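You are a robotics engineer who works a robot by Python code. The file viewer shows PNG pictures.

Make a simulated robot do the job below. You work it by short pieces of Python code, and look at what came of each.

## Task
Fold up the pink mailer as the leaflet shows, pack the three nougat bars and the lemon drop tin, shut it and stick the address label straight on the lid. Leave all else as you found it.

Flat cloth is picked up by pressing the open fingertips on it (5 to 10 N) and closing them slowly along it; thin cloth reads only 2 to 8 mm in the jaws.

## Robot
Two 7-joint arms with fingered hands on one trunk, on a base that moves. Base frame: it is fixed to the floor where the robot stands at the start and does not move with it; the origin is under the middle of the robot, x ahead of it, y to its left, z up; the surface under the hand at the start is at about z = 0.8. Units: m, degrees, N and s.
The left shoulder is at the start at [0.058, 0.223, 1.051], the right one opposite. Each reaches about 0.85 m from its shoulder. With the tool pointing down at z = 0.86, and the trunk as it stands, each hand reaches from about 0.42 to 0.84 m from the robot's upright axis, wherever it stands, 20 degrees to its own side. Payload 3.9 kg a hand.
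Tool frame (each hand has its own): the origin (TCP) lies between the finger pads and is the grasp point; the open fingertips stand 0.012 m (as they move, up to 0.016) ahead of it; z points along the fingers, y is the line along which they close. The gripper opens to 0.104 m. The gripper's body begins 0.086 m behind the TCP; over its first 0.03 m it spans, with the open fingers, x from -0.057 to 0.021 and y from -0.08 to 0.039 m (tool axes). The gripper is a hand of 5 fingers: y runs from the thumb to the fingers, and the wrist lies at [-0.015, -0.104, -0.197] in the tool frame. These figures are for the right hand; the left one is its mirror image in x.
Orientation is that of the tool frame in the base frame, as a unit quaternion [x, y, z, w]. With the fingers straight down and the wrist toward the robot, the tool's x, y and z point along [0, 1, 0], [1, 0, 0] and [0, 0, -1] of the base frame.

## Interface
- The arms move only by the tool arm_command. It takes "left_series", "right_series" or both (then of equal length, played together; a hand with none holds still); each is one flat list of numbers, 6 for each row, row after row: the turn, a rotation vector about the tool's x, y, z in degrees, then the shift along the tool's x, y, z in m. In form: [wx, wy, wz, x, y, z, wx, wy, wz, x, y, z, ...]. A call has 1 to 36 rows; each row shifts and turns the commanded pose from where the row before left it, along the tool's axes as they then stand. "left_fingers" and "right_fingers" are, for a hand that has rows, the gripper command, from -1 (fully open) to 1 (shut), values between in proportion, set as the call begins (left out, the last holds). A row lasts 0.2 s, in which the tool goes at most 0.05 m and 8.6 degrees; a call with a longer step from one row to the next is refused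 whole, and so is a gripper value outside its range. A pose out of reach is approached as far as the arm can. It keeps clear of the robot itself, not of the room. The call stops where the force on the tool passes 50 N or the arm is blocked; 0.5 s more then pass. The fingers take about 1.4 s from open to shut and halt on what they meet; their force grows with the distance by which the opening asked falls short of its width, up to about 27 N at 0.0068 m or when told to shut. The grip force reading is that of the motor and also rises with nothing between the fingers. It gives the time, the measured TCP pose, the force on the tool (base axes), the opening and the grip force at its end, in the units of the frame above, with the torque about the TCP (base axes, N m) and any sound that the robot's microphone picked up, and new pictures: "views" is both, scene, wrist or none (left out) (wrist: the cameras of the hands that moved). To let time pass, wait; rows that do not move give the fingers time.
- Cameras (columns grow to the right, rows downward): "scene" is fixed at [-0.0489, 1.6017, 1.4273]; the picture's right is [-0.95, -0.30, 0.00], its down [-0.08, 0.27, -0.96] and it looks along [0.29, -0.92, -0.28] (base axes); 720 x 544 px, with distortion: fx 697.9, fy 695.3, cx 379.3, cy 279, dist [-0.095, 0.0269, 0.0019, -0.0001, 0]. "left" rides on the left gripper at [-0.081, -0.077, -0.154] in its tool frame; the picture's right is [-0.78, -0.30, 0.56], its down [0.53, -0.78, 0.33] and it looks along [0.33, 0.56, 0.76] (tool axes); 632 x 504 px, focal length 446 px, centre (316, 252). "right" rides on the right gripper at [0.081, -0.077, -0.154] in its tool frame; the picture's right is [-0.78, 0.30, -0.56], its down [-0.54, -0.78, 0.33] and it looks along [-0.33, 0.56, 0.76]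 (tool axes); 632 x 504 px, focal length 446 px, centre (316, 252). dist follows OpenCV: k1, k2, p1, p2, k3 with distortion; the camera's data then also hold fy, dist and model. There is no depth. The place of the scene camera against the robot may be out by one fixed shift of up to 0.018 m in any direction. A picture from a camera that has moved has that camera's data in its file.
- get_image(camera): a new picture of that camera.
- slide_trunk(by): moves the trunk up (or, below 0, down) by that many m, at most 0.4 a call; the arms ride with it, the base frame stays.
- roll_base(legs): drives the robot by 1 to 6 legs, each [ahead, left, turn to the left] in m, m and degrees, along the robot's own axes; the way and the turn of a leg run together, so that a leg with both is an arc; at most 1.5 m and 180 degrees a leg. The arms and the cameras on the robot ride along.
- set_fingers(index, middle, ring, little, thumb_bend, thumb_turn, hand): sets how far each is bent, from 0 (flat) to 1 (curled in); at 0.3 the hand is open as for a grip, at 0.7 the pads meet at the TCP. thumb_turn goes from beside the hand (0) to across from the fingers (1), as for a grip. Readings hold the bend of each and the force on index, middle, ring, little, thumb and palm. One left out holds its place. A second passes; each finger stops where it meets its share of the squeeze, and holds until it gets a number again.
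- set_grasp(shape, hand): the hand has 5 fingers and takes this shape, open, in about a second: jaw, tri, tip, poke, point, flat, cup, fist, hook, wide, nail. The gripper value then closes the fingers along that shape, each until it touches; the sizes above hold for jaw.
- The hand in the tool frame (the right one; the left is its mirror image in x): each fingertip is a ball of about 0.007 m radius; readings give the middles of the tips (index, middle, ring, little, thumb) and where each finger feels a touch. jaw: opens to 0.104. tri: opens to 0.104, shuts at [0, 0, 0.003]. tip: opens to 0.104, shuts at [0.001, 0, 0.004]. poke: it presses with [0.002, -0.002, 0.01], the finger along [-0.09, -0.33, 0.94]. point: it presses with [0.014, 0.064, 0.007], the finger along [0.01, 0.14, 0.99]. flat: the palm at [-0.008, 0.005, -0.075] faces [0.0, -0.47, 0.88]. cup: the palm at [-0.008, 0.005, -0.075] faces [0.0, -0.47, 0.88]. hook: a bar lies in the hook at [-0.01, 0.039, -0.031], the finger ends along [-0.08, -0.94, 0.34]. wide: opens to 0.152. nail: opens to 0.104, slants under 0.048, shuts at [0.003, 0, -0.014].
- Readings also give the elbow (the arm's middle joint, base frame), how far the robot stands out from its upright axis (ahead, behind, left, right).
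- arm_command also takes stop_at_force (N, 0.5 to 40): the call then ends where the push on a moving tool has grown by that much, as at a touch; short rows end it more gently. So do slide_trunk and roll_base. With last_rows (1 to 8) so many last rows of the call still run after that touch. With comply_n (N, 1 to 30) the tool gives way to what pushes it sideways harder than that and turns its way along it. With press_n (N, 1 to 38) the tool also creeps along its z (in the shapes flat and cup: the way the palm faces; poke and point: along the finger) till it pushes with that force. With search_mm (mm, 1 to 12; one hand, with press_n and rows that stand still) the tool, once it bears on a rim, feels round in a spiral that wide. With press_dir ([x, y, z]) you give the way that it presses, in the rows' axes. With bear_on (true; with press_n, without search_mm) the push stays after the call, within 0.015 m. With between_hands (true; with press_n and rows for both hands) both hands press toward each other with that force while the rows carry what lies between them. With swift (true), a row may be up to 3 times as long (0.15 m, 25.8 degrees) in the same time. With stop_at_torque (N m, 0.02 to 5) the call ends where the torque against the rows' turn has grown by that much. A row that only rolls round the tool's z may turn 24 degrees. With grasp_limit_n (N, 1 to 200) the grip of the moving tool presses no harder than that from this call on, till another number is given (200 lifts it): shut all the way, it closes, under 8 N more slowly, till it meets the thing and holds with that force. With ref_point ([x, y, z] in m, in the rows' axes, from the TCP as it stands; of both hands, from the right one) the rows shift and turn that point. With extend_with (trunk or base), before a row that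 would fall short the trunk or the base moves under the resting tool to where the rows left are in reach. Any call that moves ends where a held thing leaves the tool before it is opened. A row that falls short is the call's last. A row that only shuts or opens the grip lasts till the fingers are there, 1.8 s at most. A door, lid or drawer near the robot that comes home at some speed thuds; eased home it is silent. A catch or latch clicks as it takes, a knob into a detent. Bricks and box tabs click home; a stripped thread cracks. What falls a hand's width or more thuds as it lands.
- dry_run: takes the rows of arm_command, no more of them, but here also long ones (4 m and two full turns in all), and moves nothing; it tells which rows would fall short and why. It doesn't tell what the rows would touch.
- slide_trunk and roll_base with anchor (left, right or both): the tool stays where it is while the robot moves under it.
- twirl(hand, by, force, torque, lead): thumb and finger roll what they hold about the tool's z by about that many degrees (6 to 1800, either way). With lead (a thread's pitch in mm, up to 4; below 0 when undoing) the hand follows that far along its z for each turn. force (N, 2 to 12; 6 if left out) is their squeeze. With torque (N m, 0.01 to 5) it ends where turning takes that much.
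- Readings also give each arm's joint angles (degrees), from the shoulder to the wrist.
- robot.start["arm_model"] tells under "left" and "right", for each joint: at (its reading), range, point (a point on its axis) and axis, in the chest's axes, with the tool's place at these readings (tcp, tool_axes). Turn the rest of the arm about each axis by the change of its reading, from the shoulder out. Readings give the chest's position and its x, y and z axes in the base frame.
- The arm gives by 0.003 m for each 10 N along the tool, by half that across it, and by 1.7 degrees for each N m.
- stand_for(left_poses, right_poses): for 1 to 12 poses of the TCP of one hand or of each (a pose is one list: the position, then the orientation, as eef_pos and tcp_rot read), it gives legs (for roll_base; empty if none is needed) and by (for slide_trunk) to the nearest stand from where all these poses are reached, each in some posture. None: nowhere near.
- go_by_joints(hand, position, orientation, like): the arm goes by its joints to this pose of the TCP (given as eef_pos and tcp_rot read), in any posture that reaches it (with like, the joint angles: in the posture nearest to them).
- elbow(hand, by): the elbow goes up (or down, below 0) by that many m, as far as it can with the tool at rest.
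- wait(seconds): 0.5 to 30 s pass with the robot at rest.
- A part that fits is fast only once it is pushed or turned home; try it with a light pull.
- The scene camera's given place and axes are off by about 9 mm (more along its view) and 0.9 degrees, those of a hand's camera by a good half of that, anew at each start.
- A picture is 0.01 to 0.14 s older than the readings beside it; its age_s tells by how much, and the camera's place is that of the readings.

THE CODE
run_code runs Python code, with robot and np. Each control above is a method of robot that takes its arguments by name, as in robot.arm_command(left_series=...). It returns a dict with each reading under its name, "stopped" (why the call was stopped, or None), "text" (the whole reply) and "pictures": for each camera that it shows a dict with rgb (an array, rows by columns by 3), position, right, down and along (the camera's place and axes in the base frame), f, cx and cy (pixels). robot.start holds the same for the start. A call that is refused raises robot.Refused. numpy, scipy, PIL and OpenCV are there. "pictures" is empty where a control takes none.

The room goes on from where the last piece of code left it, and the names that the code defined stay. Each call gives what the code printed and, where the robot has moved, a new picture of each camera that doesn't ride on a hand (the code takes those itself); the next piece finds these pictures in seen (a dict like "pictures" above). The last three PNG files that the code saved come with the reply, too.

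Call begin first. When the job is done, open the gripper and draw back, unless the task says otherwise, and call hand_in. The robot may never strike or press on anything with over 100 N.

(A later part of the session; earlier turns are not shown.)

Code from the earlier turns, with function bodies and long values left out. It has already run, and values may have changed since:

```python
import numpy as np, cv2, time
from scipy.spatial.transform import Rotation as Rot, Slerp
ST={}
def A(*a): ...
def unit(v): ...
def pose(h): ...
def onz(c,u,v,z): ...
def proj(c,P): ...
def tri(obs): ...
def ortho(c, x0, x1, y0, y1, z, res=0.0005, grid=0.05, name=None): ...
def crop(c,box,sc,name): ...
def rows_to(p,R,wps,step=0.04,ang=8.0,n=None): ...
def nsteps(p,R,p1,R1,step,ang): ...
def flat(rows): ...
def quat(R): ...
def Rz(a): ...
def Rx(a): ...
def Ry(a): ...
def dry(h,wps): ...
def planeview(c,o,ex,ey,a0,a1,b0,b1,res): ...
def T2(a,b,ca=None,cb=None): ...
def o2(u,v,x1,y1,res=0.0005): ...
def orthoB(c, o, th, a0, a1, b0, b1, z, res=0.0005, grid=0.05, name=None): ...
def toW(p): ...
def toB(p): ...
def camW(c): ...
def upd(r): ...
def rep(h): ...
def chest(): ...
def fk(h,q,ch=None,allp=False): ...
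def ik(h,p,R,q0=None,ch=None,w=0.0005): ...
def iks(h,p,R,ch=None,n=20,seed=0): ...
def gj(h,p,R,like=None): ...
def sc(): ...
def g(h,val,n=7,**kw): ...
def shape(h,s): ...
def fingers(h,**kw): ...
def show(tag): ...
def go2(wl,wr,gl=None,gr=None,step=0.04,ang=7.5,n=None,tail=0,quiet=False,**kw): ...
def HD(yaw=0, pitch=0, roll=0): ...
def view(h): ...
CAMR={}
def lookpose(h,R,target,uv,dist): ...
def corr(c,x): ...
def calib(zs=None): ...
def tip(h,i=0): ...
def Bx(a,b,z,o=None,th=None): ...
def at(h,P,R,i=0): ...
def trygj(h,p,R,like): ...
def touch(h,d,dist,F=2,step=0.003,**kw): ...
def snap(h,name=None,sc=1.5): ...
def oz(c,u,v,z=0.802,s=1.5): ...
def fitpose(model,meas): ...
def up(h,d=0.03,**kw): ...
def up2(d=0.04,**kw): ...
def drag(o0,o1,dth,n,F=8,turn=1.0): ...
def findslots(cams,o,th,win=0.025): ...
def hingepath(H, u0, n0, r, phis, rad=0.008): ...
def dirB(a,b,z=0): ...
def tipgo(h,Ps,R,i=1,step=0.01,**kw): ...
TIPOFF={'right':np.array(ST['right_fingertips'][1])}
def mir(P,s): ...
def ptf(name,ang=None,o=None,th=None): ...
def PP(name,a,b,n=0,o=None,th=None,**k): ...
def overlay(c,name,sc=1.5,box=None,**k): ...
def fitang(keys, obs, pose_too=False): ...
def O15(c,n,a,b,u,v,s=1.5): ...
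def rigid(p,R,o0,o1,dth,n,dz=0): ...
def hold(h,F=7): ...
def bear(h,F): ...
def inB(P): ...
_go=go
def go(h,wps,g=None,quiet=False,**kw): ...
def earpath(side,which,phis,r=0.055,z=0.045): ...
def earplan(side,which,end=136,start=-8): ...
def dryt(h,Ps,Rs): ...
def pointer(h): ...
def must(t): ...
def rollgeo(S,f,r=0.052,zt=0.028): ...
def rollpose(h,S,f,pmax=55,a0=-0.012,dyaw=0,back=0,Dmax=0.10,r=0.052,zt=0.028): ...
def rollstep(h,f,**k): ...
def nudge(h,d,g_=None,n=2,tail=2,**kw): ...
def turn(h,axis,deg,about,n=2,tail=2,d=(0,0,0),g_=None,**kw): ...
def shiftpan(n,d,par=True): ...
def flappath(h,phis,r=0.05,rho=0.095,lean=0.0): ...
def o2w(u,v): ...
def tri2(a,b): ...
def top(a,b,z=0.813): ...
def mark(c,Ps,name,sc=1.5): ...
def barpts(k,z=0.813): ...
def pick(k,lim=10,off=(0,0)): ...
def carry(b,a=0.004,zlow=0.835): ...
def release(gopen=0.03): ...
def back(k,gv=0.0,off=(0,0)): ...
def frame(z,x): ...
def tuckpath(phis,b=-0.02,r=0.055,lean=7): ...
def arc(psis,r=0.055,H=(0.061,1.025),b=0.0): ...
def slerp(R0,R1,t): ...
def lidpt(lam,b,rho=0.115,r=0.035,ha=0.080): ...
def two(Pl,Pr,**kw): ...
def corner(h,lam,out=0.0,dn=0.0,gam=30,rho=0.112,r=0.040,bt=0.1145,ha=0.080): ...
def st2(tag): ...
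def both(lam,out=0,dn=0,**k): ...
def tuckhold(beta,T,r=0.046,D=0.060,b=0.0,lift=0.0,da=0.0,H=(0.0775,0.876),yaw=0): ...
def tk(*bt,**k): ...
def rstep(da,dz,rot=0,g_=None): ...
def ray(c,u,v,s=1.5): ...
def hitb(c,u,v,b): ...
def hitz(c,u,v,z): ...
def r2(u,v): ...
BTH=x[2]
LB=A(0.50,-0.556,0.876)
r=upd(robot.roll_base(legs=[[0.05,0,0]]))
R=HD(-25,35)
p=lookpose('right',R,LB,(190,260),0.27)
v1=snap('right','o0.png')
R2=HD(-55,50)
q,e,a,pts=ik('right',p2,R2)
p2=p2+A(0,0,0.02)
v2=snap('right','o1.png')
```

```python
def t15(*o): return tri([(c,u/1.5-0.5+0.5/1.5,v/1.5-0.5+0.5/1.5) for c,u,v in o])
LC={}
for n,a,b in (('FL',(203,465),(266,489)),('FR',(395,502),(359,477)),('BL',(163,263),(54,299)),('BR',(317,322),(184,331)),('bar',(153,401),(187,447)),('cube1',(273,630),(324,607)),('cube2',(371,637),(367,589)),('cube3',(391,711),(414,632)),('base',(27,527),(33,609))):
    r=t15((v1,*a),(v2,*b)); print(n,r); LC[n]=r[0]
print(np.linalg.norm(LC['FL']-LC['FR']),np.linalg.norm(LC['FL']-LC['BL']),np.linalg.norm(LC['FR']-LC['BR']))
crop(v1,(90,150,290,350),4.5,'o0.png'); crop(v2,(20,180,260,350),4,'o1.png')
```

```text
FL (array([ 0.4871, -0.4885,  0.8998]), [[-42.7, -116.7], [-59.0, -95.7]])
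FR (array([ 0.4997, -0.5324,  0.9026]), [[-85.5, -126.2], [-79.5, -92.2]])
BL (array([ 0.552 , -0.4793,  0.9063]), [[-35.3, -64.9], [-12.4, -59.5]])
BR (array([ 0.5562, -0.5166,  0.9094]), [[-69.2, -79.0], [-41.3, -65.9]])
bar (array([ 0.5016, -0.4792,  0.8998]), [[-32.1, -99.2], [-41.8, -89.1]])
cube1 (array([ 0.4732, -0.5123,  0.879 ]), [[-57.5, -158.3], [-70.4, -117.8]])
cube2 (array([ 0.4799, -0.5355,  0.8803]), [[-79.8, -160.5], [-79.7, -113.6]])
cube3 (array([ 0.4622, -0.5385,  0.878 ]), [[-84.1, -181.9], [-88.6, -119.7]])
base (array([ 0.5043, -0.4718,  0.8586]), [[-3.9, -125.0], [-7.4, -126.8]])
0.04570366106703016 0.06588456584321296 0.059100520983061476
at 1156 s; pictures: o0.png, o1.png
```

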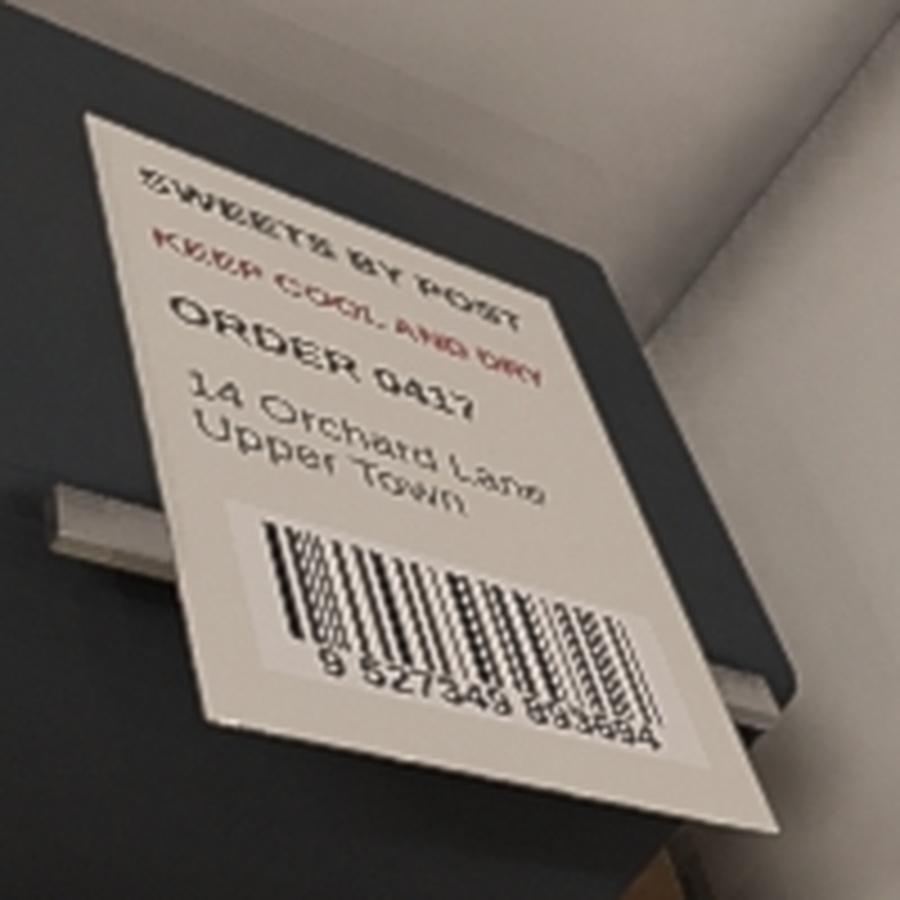

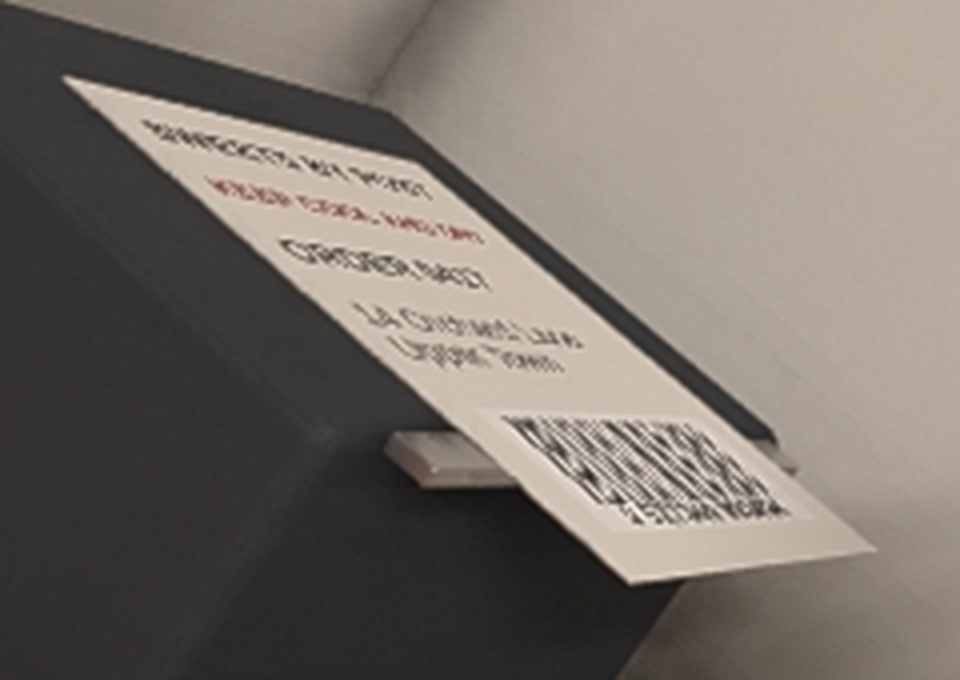

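```python
ray15=ray
def ray(c,u,v):
    if c.get('dist') is not None and np.any(c['dist']):
        K=np.array([[c['f'],0,c['cx']],[0,c.get('fy',c['f']),c['cy']],[0,0,1.0]]); x,y=cv2.undistortPoints(np.array([[[u,v]]],float),K,np.array(c['dist'],float))[0,0]
    else: x,y=(u-c['cx'])/c['f'],(v-c['cy'])/c['f']
    return unit(np.array(c['along'])+np.array(c['right'])*x+np.array(c['down'])*y)
LC={}
for n,a,b in (('FL',(203,465),(266,489)),('FR',(395,502),(359,477)),('BL',(163,263),(54,299)),('BR',(317,322),(184,331)),('bar',(153,404),(188,448)),('cube1',(273,630),(324,607)),('cube2',(371,637),(367,589)),('cube3',(391,711),(414,632)),('base',(27,527),(33,609))):
    r=t15((v1,*a),(v2,*b)); print(n,r); LC[n]=r[0]
print(np.linalg.norm(LC['FL']-LC['FR']),np.linalg.norm(LC['FL']-LC['BL']),np.linalg.norm(LC['FR']-LC['BR']))
print(onz(v1,203/1.5,465/1.5,0.876))
```

```text
FL (array([ 0.4494, -0.5182,  0.8723]), [[0.1, -0.2], [0.0, 0.2]])
FR (array([ 0.4516, -0.5954,  0.8726]), [[-0.0, 0.2], [-0.0, -0.2]])
BL (array([ 0.5636, -0.5149,  0.8735]), [[0.1, -0.1], [0.0, 0.1]])
BR (array([ 0.568 , -0.5922,  0.8732]), [[-0.2, 0.9], [0.1, -0.9]])
bar (array([ 0.4749, -0.506 ,  0.8701]), [[0.1, -0.3], [0.0, 0.2]])
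cube1 (array([ 0.4194, -0.5574,  0.8364]), [[0.2, -0.4], [0.0, 0.3]])
cube2 (array([ 0.4194, -0.5997,  0.8348]), [[0.1, -0.1], [-0.0, 0.1]])
cube3 (array([ 0.3909, -0.5973,  0.8355]), [[0.2, -0.8], [0.1, 0.5]])
base (array([ 0.4823, -0.4965,  0.7995]), [[0.2, -0.4], [0.0, 0.4]])
0.07728230634879922 0.11428317105354979 0.11648037983510072
[ 0.4449 -0.5157  0.876 ]
at 1156 s; pictures: none, as the robot has not moved
```

```python
shape('right','tri')
RL_=HD(1.6,54)
def lab(x,z=0.874,y=-0.5565): return (A(x,y,z)-RL_@A(0,0,0.0035),RL_)
w=[(A(0.38,-0.53,0.93),HD(-20,50)),lab(0.39,0.905),lab(0.42,0.878)]
t=dry('right',w+[lab(0.4655)]); print(t); must(t)
go('right',w[:2],g=0.55,step=0.02,ang=5,tail=2); print(ST['right_joint angles'])
go('right',w[2],step=0.005,stop_at_force=2)
print([tip('right',i) for i in (0,1,4)])
c=snap('right'); mark(c,[LC[k] for k in ('FL','FR','BL','BR')],'r.png')
s=sc(); crop(s,(340,190,500,310),6,'o0.png')
```

```text
every row is in reach
right fingertips at the last pose, as now bent (base frame): [[0.587, -0.599, 0.917], [0.587, -0.616, 0.919], [0.5, -0.625, 0.9], [0.495, -0.636, 0.901], [0.517, -0.601, 0.825]]
right p [ 0.3876 -0.5564  0.9055] z [ 0.81  0.03 -0.59] y [0.59 0.01 0.81] F [0.76 0.39 0.6 ] gap 0.0221 ff [0.0, 0.1, 0.0, 0.1, 0.0, 0.0] elb [-0.13 -0.54  0.96] stop: None
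[8.3, 40.5, -1.3, 78.7, -27.4, 8.2, 67.9]
right p [ 0.418  -0.5553  0.8795] z [ 0.8   0.02 -0.59] y [0.59 0.02 0.81] F [ 0.1  -0.89 -0.7 ] gap 0.0221 ff [0.0, 0.0, 0.1, 0.0, 0.1, 0.1] elb [-0.09 -0.51  0.96] stop: None
[array([ 0.4323, -0.5458,  0.8922]), array([ 0.433 , -0.5632,  0.8927]), array([ 0.4092, -0.556 ,  0.8625])]
at 1162 s; pictures: scene, r.png, o0.png
```

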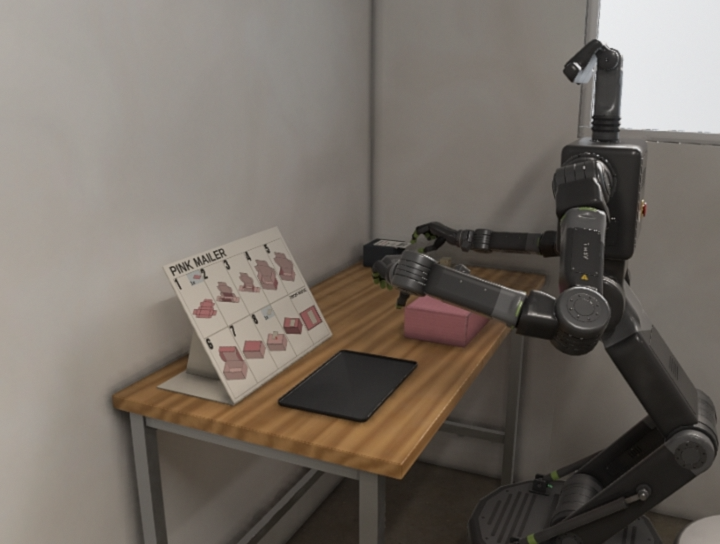

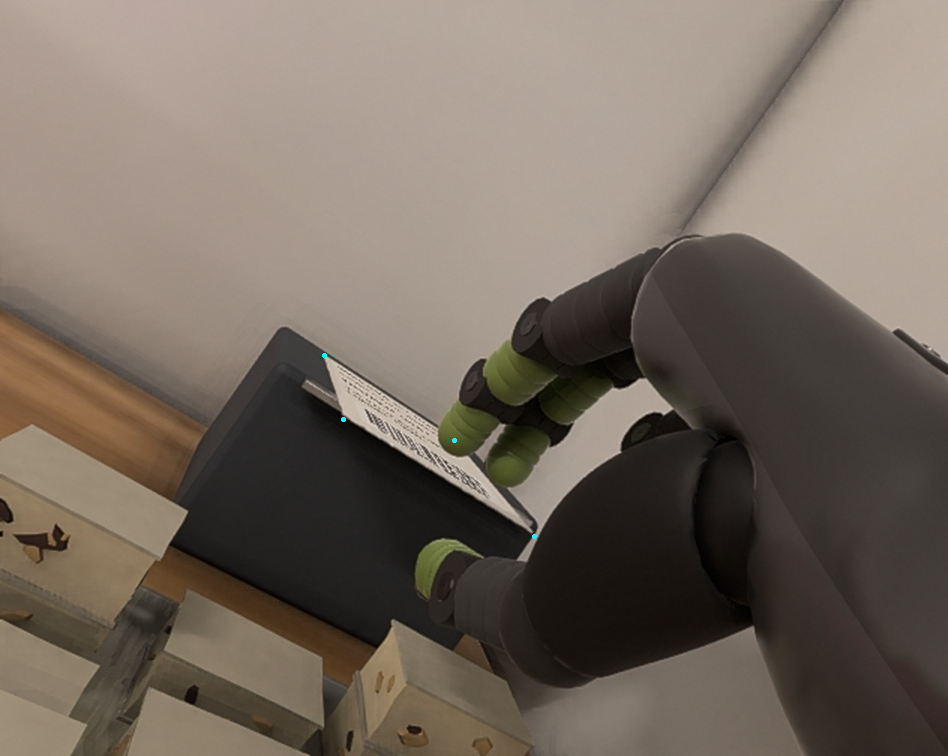

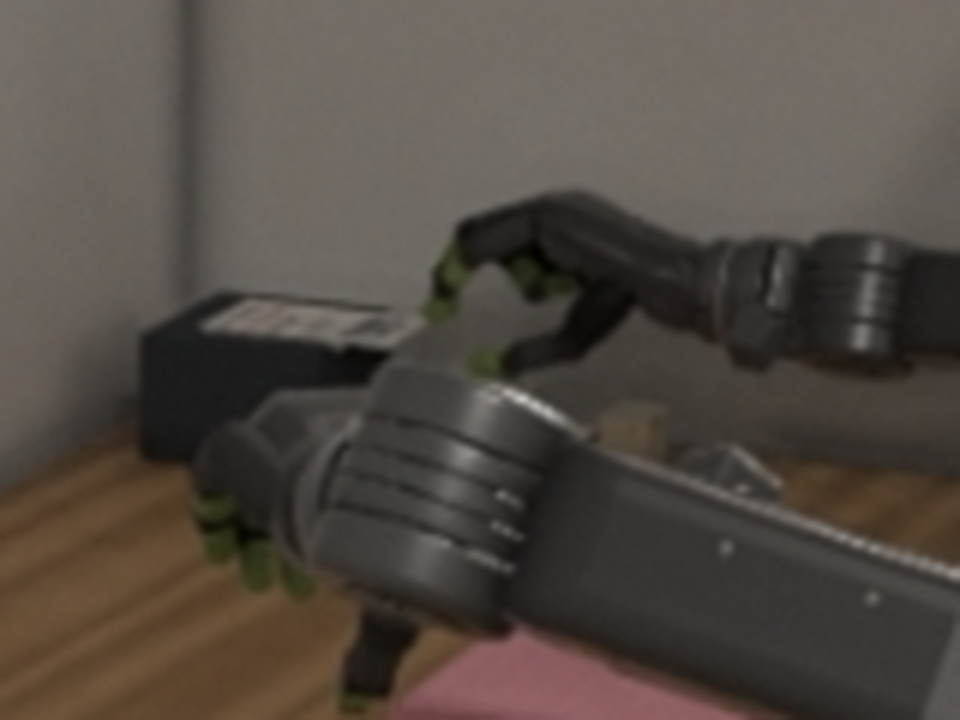

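```python
go('right',[lab(0.435,0.873),lab(0.4665,0.873)],step=0.004,stop_at_force=1.5)
print([tip('right',i) for i in (0,1,4)],ST['right_joint angles'])
c=snap('right','o1.png')
g('right',1,8,grasp_limit_n=12); rep('right'); print([tip('right',i) for i in (0,1,4)],[l for l in ST['text'].split('\n') if 'heard' in l or 'touch' in l])
c=snap('right'); mark(c,[LC[k] for k in ('FL','FR','BL','BR')],'r.png')
s=sc(); crop(s,(340,190,500,310),6,'o0.png')
```

```text
right p [ 0.4636 -0.5587  0.8752] z [ 0.81  0.02 -0.59] y [0.59 0.02 0.81] F [-0.11  0.09  0.4 ] gap 0.0221 ff [0.0, 0.0, 0.0, 0.0, 0.0, 0.0] elb [-0.04 -0.49  0.97] stop: None
[array([ 0.4778, -0.5492,  0.888 ]), array([ 0.4785, -0.5667,  0.8885]), array([ 0.455 , -0.5594,  0.8581])] [27.2, 31.8, -4.6, 52.6, -30.4, 19.2, 60.1]
right p [ 0.4619 -0.5584  0.8785] z [ 0.82  0.02 -0.57] y [0.57 0.01 0.82] F [ 0.82 -0.11  2.3 ] gap 0.005 ff [7.6, 7.4, 0.1, 0.1, 12.0, 0.1] elb [-0.04 -0.49  0.97] stop: None
[array([ 0.4692, -0.5492,  0.8814]), array([ 0.4698, -0.5674,  0.883 ]), array([ 0.459 , -0.5582,  0.8714])] ['right_touch: [[0.0092, 0.0028, 0.0059], [-0.0067, 0.0072, 0.0111], -, -, [-0.0002, -0.0076, -0.01]]']
at 1168 s; pictures: scene, o1.png, r.png, o0.png
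```

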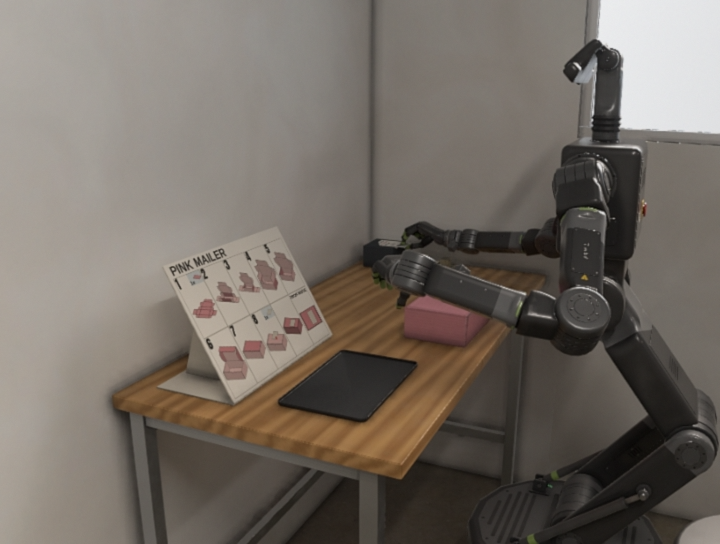

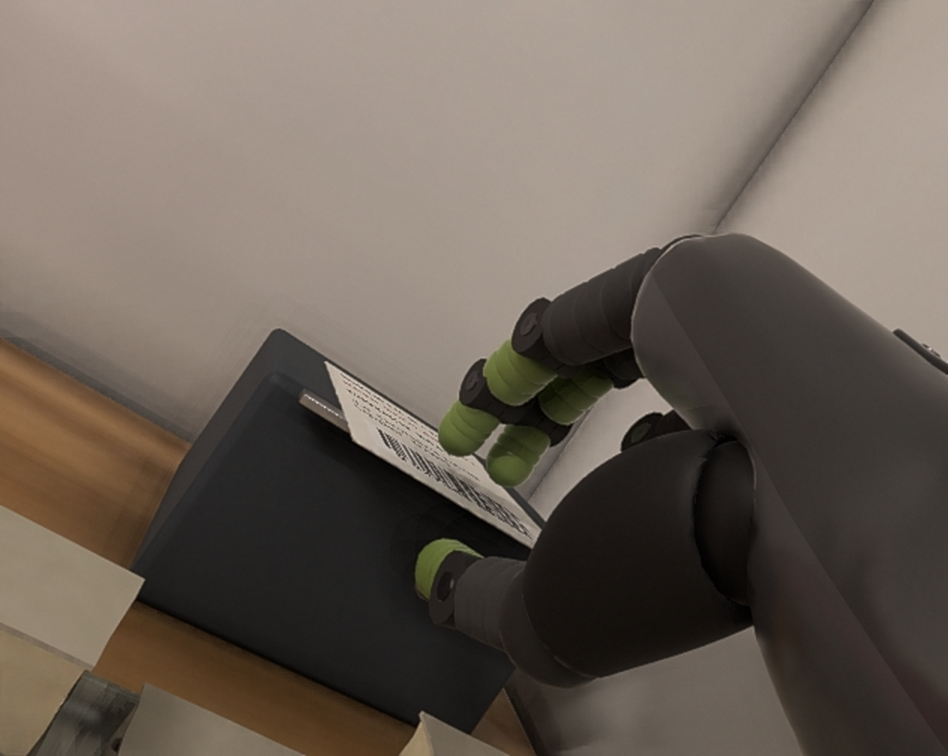

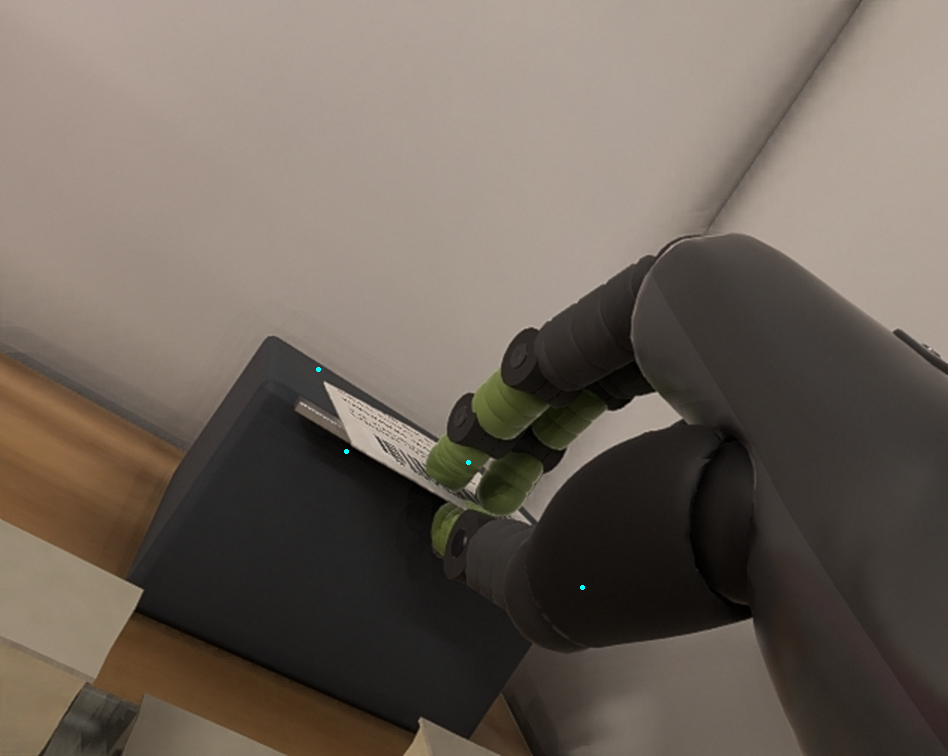

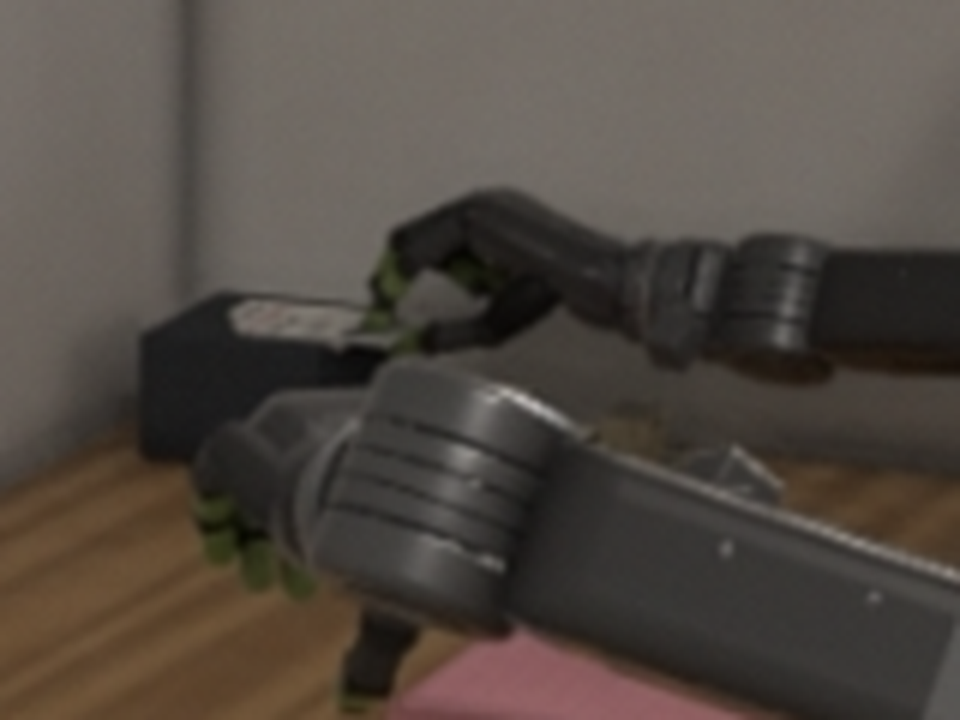

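```python
p,R=pose('right')
for i in range(3):
    r=upd(robot.arm_command(right_series=flat([[0,0,0]+list(R.T@A(-0.001,0,0.003))]*2+[[0]*6])))
    print(pose('right')[0],ST['right_ft_force'],ST['right_finger forces'],ST['right_finger_gap'],r['stopped'],[l for l in ST['text'].split('\n') if 'heard' in l or 'touch' in l])
c=snap('right'); mark(c,[LC[k] for k in ('FL','FR','BL','BR')],'r.png')
s=sc(); crop(s,(340,190,500,310),6,'o0.png')
```

```text
[ 0.4608 -0.5592  0.8811] [ 2.08 -0.58  1.7 ] [7.5, 5.3, 0.1, 0.0, 10.3, 0.0] 0.005 None ['right_touch: [[0.0089, 0.0032, 0.0066], [-0.0068, 0.0058, 0.01], -, -, [0.0002, -0.0082, -0.0105]]']
[ 0.4587 -0.5589  0.8886] [0.59 0.17 2.2 ] [6.3, 4.0, 0.0, 0.0, 8.6, 0.1] 0.0051 None ['right_touch: [[0.0092, 0.0009, 0.0059], [-0.0064, 0.0035, 0.0089], -, -, [0.0002, -0.0082, -0.0103]]']
[ 0.4574 -0.5587  0.8934] [ 1.25 -0.37  1.1 ] [5.2, 2.9, 0.1, 0.0, 7.0, 0.0] 0.0048 None ['right_touch: [[0.0088, 0.0005, 0.0051], [-0.0069, 0.0031, 0.0074], -, -, [0.0, -0.0048, -0.0081]]']
at 1171 s; pictures: scene, r.png, o0.png
```

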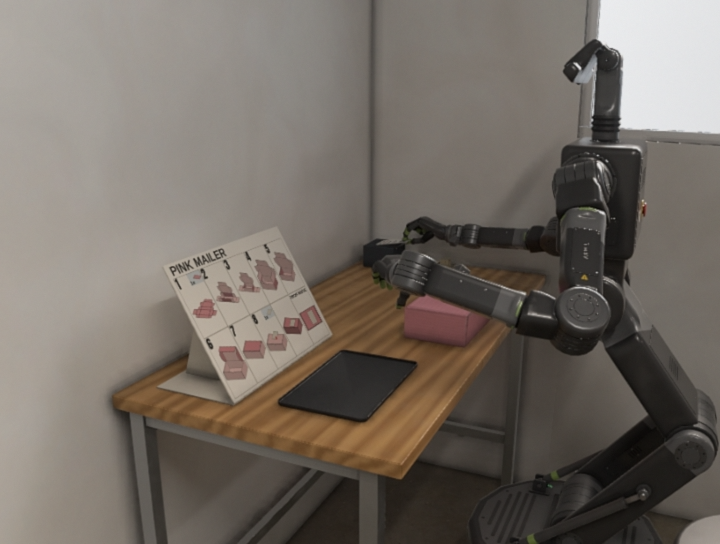

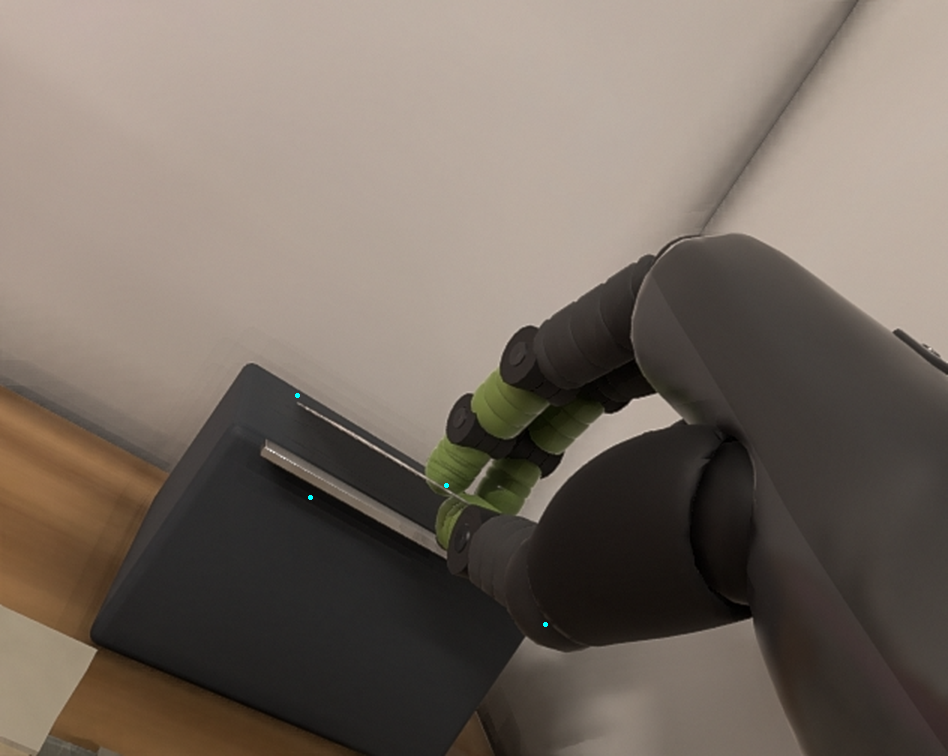

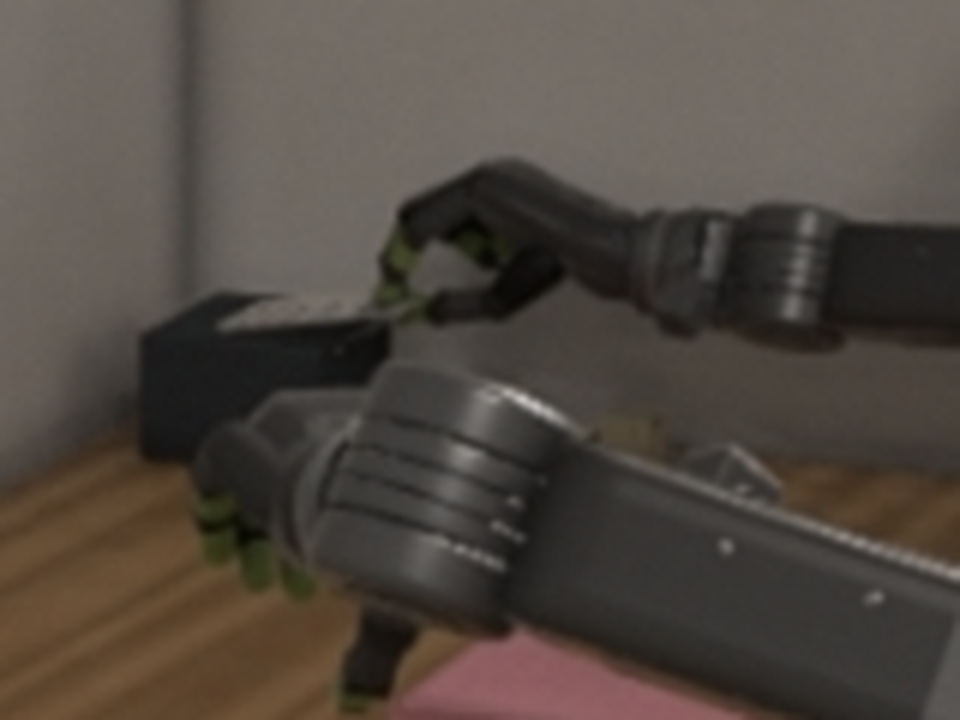

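```python
def lstep(d,dp,n=3,g_=1.0,**kw):
    p,R=pose('right'); Q=Rot.from_rotvec(R[:,0]*np.radians(dp)*(-1)).as_matrix()
    if (Q@R)[2,2]<R[2,2] and dp>0: Q=Q.T
    if (Q@R)[2,2]>R[2,2] and dp<0: Q=Q.T
    r=_go('right',(p+d,Q@R),n=[n],tail=1,quiet=True,g=g_,**kw)
    p,R=pose('right')
    print(p,'pitch',np.degrees(np.arcsin(R[2,1])).round(1),ST['right_ft_force'],ST['right_finger forces'],ST['right_finger_gap'],r['stopped'],[l for l in ST['text'].split('\n') if 'heard' in l or 'touch' in l])
g('right',1,3,grasp_limit_n=14); rep('right')
for i in range(4): lstep(A(0.002,0,0.012),2.5)
c=snap('right','r.png')
s=sc(); crop(s,(340,170,520,310),5.5,'o0.png')
```

```text
right p [ 0.4573 -0.559   0.8937] z [ 0.81  0.02 -0.58] y [0.58 0.01 0.82] F [0.93 0.71 2.2 ] gap 0.0035 ff [7.6, 4.1, 0.0, 0.0, 9.8, 0.0] elb [-0.06 -0.5   0.97] stop: None
[ 0.458  -0.5575  0.9046] pitch 56.8 [0.2  0.93 0.8 ] [5.6, 3.3, 0.0, 0.1, 8.6, 0.1] 0.0033 None ['right_touch: [[0.0083, 0.0003, 0.0042], [-0.0086, 0.0007, 0.0043], -, -, [-0.0007, -0.0029, -0.0006]]']
[ 0.4603 -0.5582  0.9183] pitch 59.4 [0.36 0.34 1.5 ] [5.5, 3.5, 0.0, 0.0, 8.7, 0.0] 0.0025 None ['right_touch: [[0.0067, -0.0006, 0.0038], [-0.0103, 0.001, 0.0035], -, -, [0.0001, -0.0007, 0.0011]]']
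[ 0.4632 -0.5586  0.929 ] pitch 61.6 [ 0.72 -0.12 -0.1 ] [6.0, 3.9, 0.0, 0.1, 9.9, 0.0] 0.0002 None ['right_touch: [[0.0074, -0.0007, 0.003], [-0.0092, 0.0012, 0.004], -, -, [0.0, 0.0001, 0.0021]]']
[ 0.4663 -0.5587  0.9405] pitch 64.2 [-0.44  0.35 -0.9 ] [6.4, 4.3, 0.0, 0.1, 10.7, 0.0] 0.0002 None ['right_touch: [[0.007, -0.0012, 0.0035], [-0.0099, 0.0011, 0.004], -, -, [-0.0001, -0.0005, 0.0015]]']
at 1176 s; pictures: scene, r.png, o0.png
```

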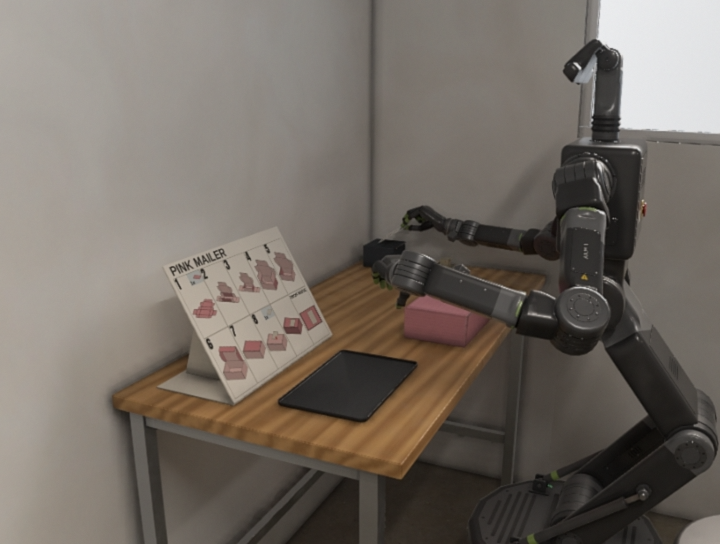

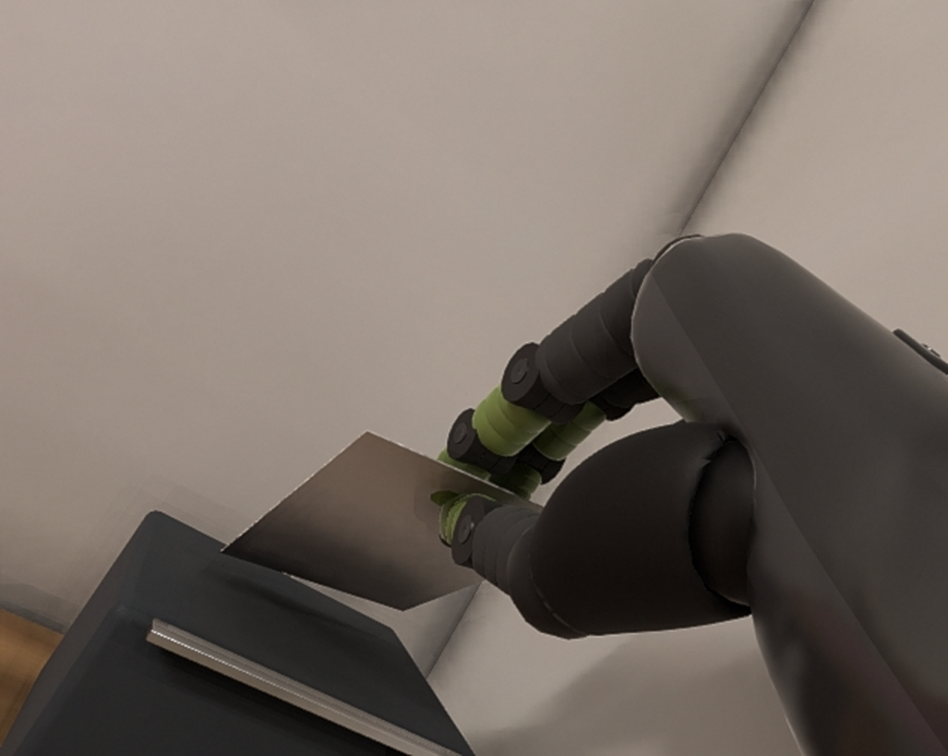

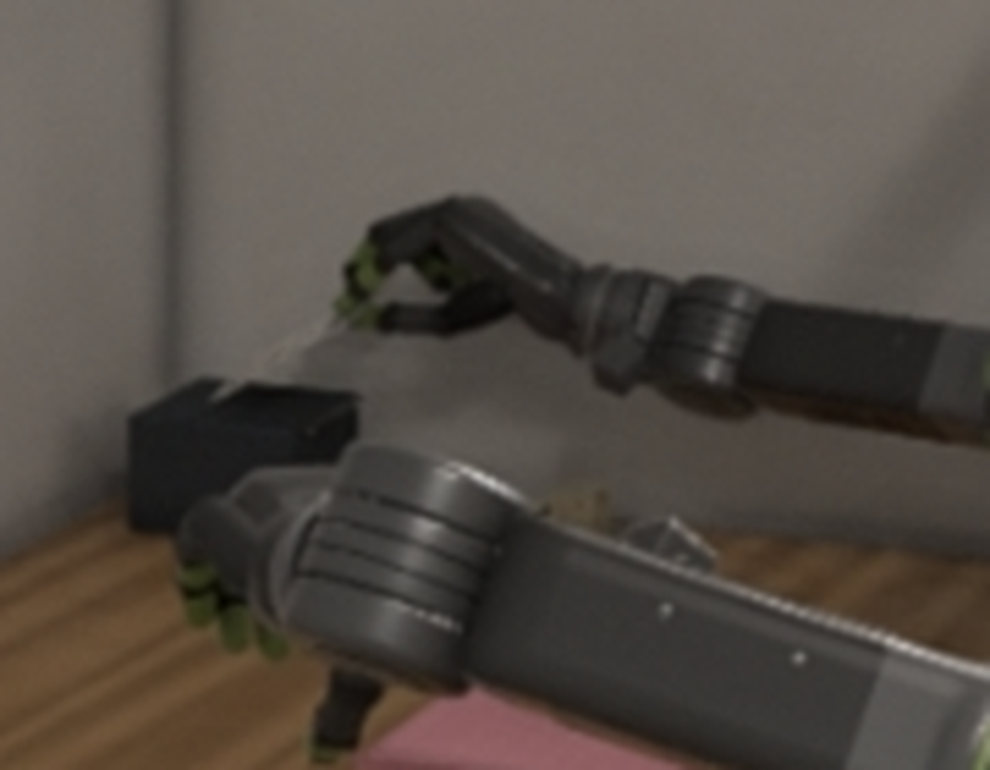

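```python
p,R=pose('right')
w=[(p+A(-0.005,0.0,0.03),R),(A(0.43,-0.48,1.0),HD(3,64)),(A(0.40,-0.38,1.01),HD(5,64))]
t=dry('right',w); print(t); must(t)
go('right',w,step=0.012,ang=3); print(ST['right_joint angles'])
c1=snap('right','o1.png')
r=upd(robot.roll_base(legs=[[-0.22,0.05,0]])); print(r['stopped'],ST['robot x, y, heading']); rep('right'); rep('left')
c=snap('right','r.png')
```

```text
every row is in reach
right fingertips at the last pose, as now bent (base frame): [[0.512, -0.414, 1.012], [0.512, -0.431, 1.015], [0.445, -0.445, 1.036], [0.44, -0.457, 1.038], [0.506, -0.422, 1.007]]
right p [ 0.3992 -0.3796  1.011 ] z [ 0.89  0.08 -0.44] y [0.44 0.03 0.9 ] F [-0.63 -0.67 -0.7 ] gap 0.0002 ff [6.3, 4.7, 0.0, 0.0, 11.0, 0.1] elb [-0.11 -0.49  0.93] stop: None
[12.4, 30.7, -10.3, 102.3, -31.7, -12.4, 62.6]
None [-0.4247 -0.0512  0.8893]
right p [ 0.1796 -0.3314  1.0114] z [ 0.89  0.08 -0.44] y [0.44 0.04 0.9 ] F [0.34 0.54 0.5 ] gap 0.0002 ff [6.2, 4.5, 0.0, 0.1, 10.6, 0.0] elb [-0.33 -0.44  0.93] stop: None
left p [-0.0631  0.3025  0.9689] z [ 0.33 -0.47 -0.82] y [ 0.47 -0.67  0.57] F [-0.08  0.7  -0.2 ] gap 0.035 ff [0.1, 0.0, 0.1, 0.1, 0.1, 0.0] elb [-0.46  0.43  1.01] stop: None
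at 1183 s; pictures: scene, o1.png, r.png
```

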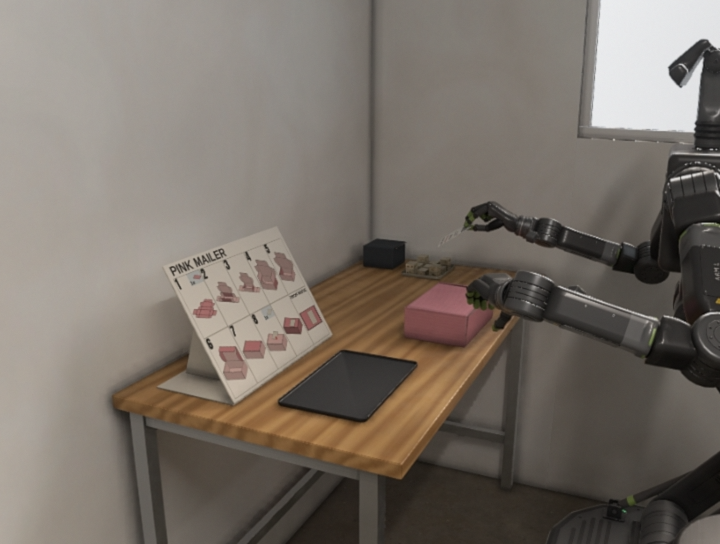

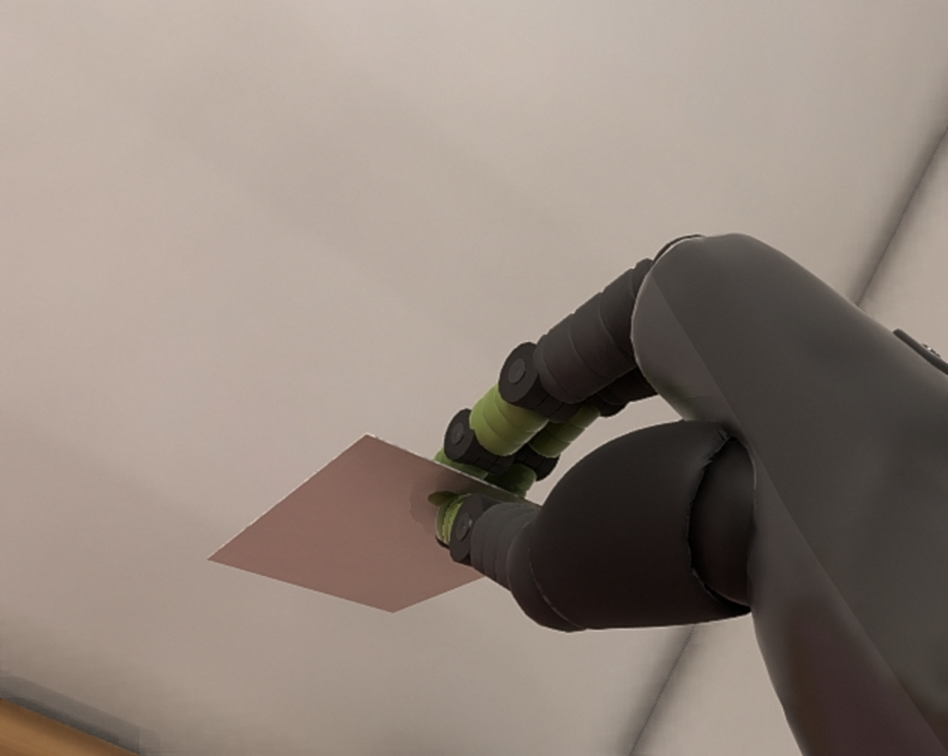

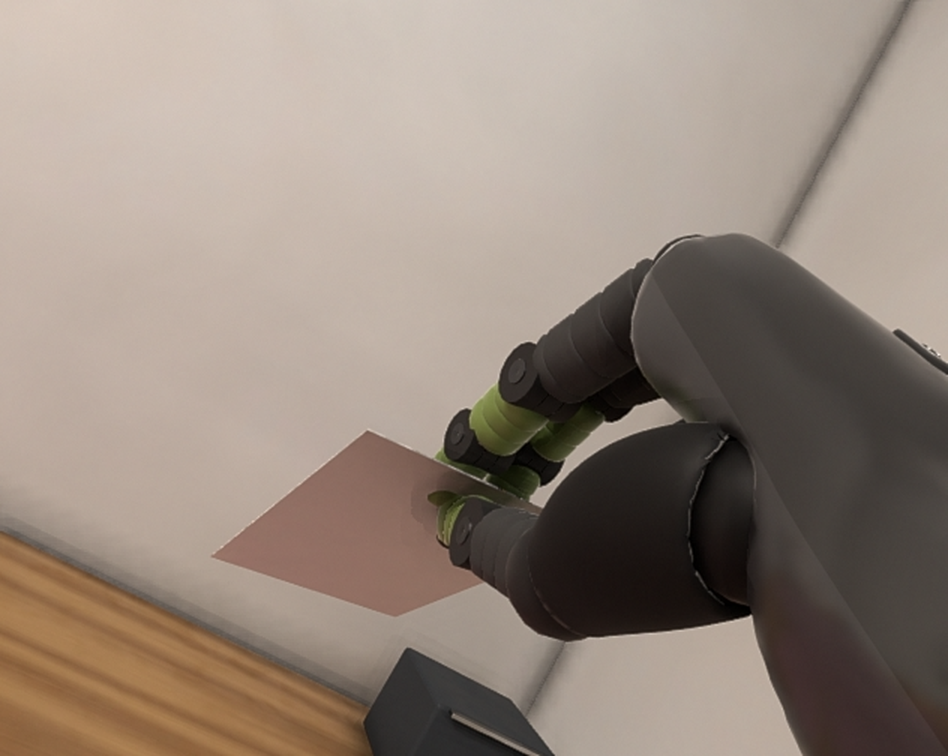

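```python
shape('left','poke'); upd(robot.wait(seconds=0.8)); TIPOFF['left']=np.array(ST['left_fingertips'][0])
RP=HD(BTH-72,22)
pl=[Bx(-0.03,0.2,0.99),Bx(0.045,0.10,0.985)]
t=dryt('left',pl+[Bx(0.045,-0.02,0.93),Bx(0.045,-0.02,0.885)],RP); print(t); must(t)
RH=HD(BTH,72)
wr=[(Bx(0.0,-0.15,1.0),HD(BTH+3,66)),(Bx(-0.04,-0.02,0.975),RH)]
t=dry('right',wr+[(Bx(-0.04,-0.02,0.905),RH)]); print(t); must(t)
tipgo('left',pl,RP,step=0.025)
go('right',wr,step=0.012,ang=3,tail=2); print(ST['right_joint angles'],ST['left_joint angles'])
cl=snap('left','l.png'); cr=snap('right','r.png')
```

```text
every row is in reach
every row is in reach
right fingertips at the last pose, as now bent (base frame): [[0.237, -0.064, 0.906], [0.236, -0.081, 0.908], [0.165, -0.087, 0.921], [0.159, -0.099, 0.922], [0.232, -0.071, 0.899]]
left p [0.1777 0.0567 0.9849] z [ 0.1  -0.36 -0.93] y [ 0.27 -0.89  0.37] F [ 0.48  0.25 -0.5 ] gap 0.0001 ff [0.0, 0.0, 0.0, 0.0, 0.1, 0.1] elb [-0.15  0.29  1.05] stop: None
right p [ 0.0867 -0.0595  0.9763] z [ 0.95 -0.02 -0.31] y [ 0.31 -0.01  0.95] F [-0.24  0.38 -1.  ] gap 0.0002 ff [5.8, 4.9, 0.1, 0.1, 10.9, 0.0] elb [-0.36 -0.27  0.88] stop: None
[7.1, 1.9, -41.0, 100.8, -97.3, -42.2, 89.8] [57.7, 22.3, -31.7, 62.7, 89.4, -73.9, -57.3]
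at 1196 s; pictures: scene, l.png, r.png
```

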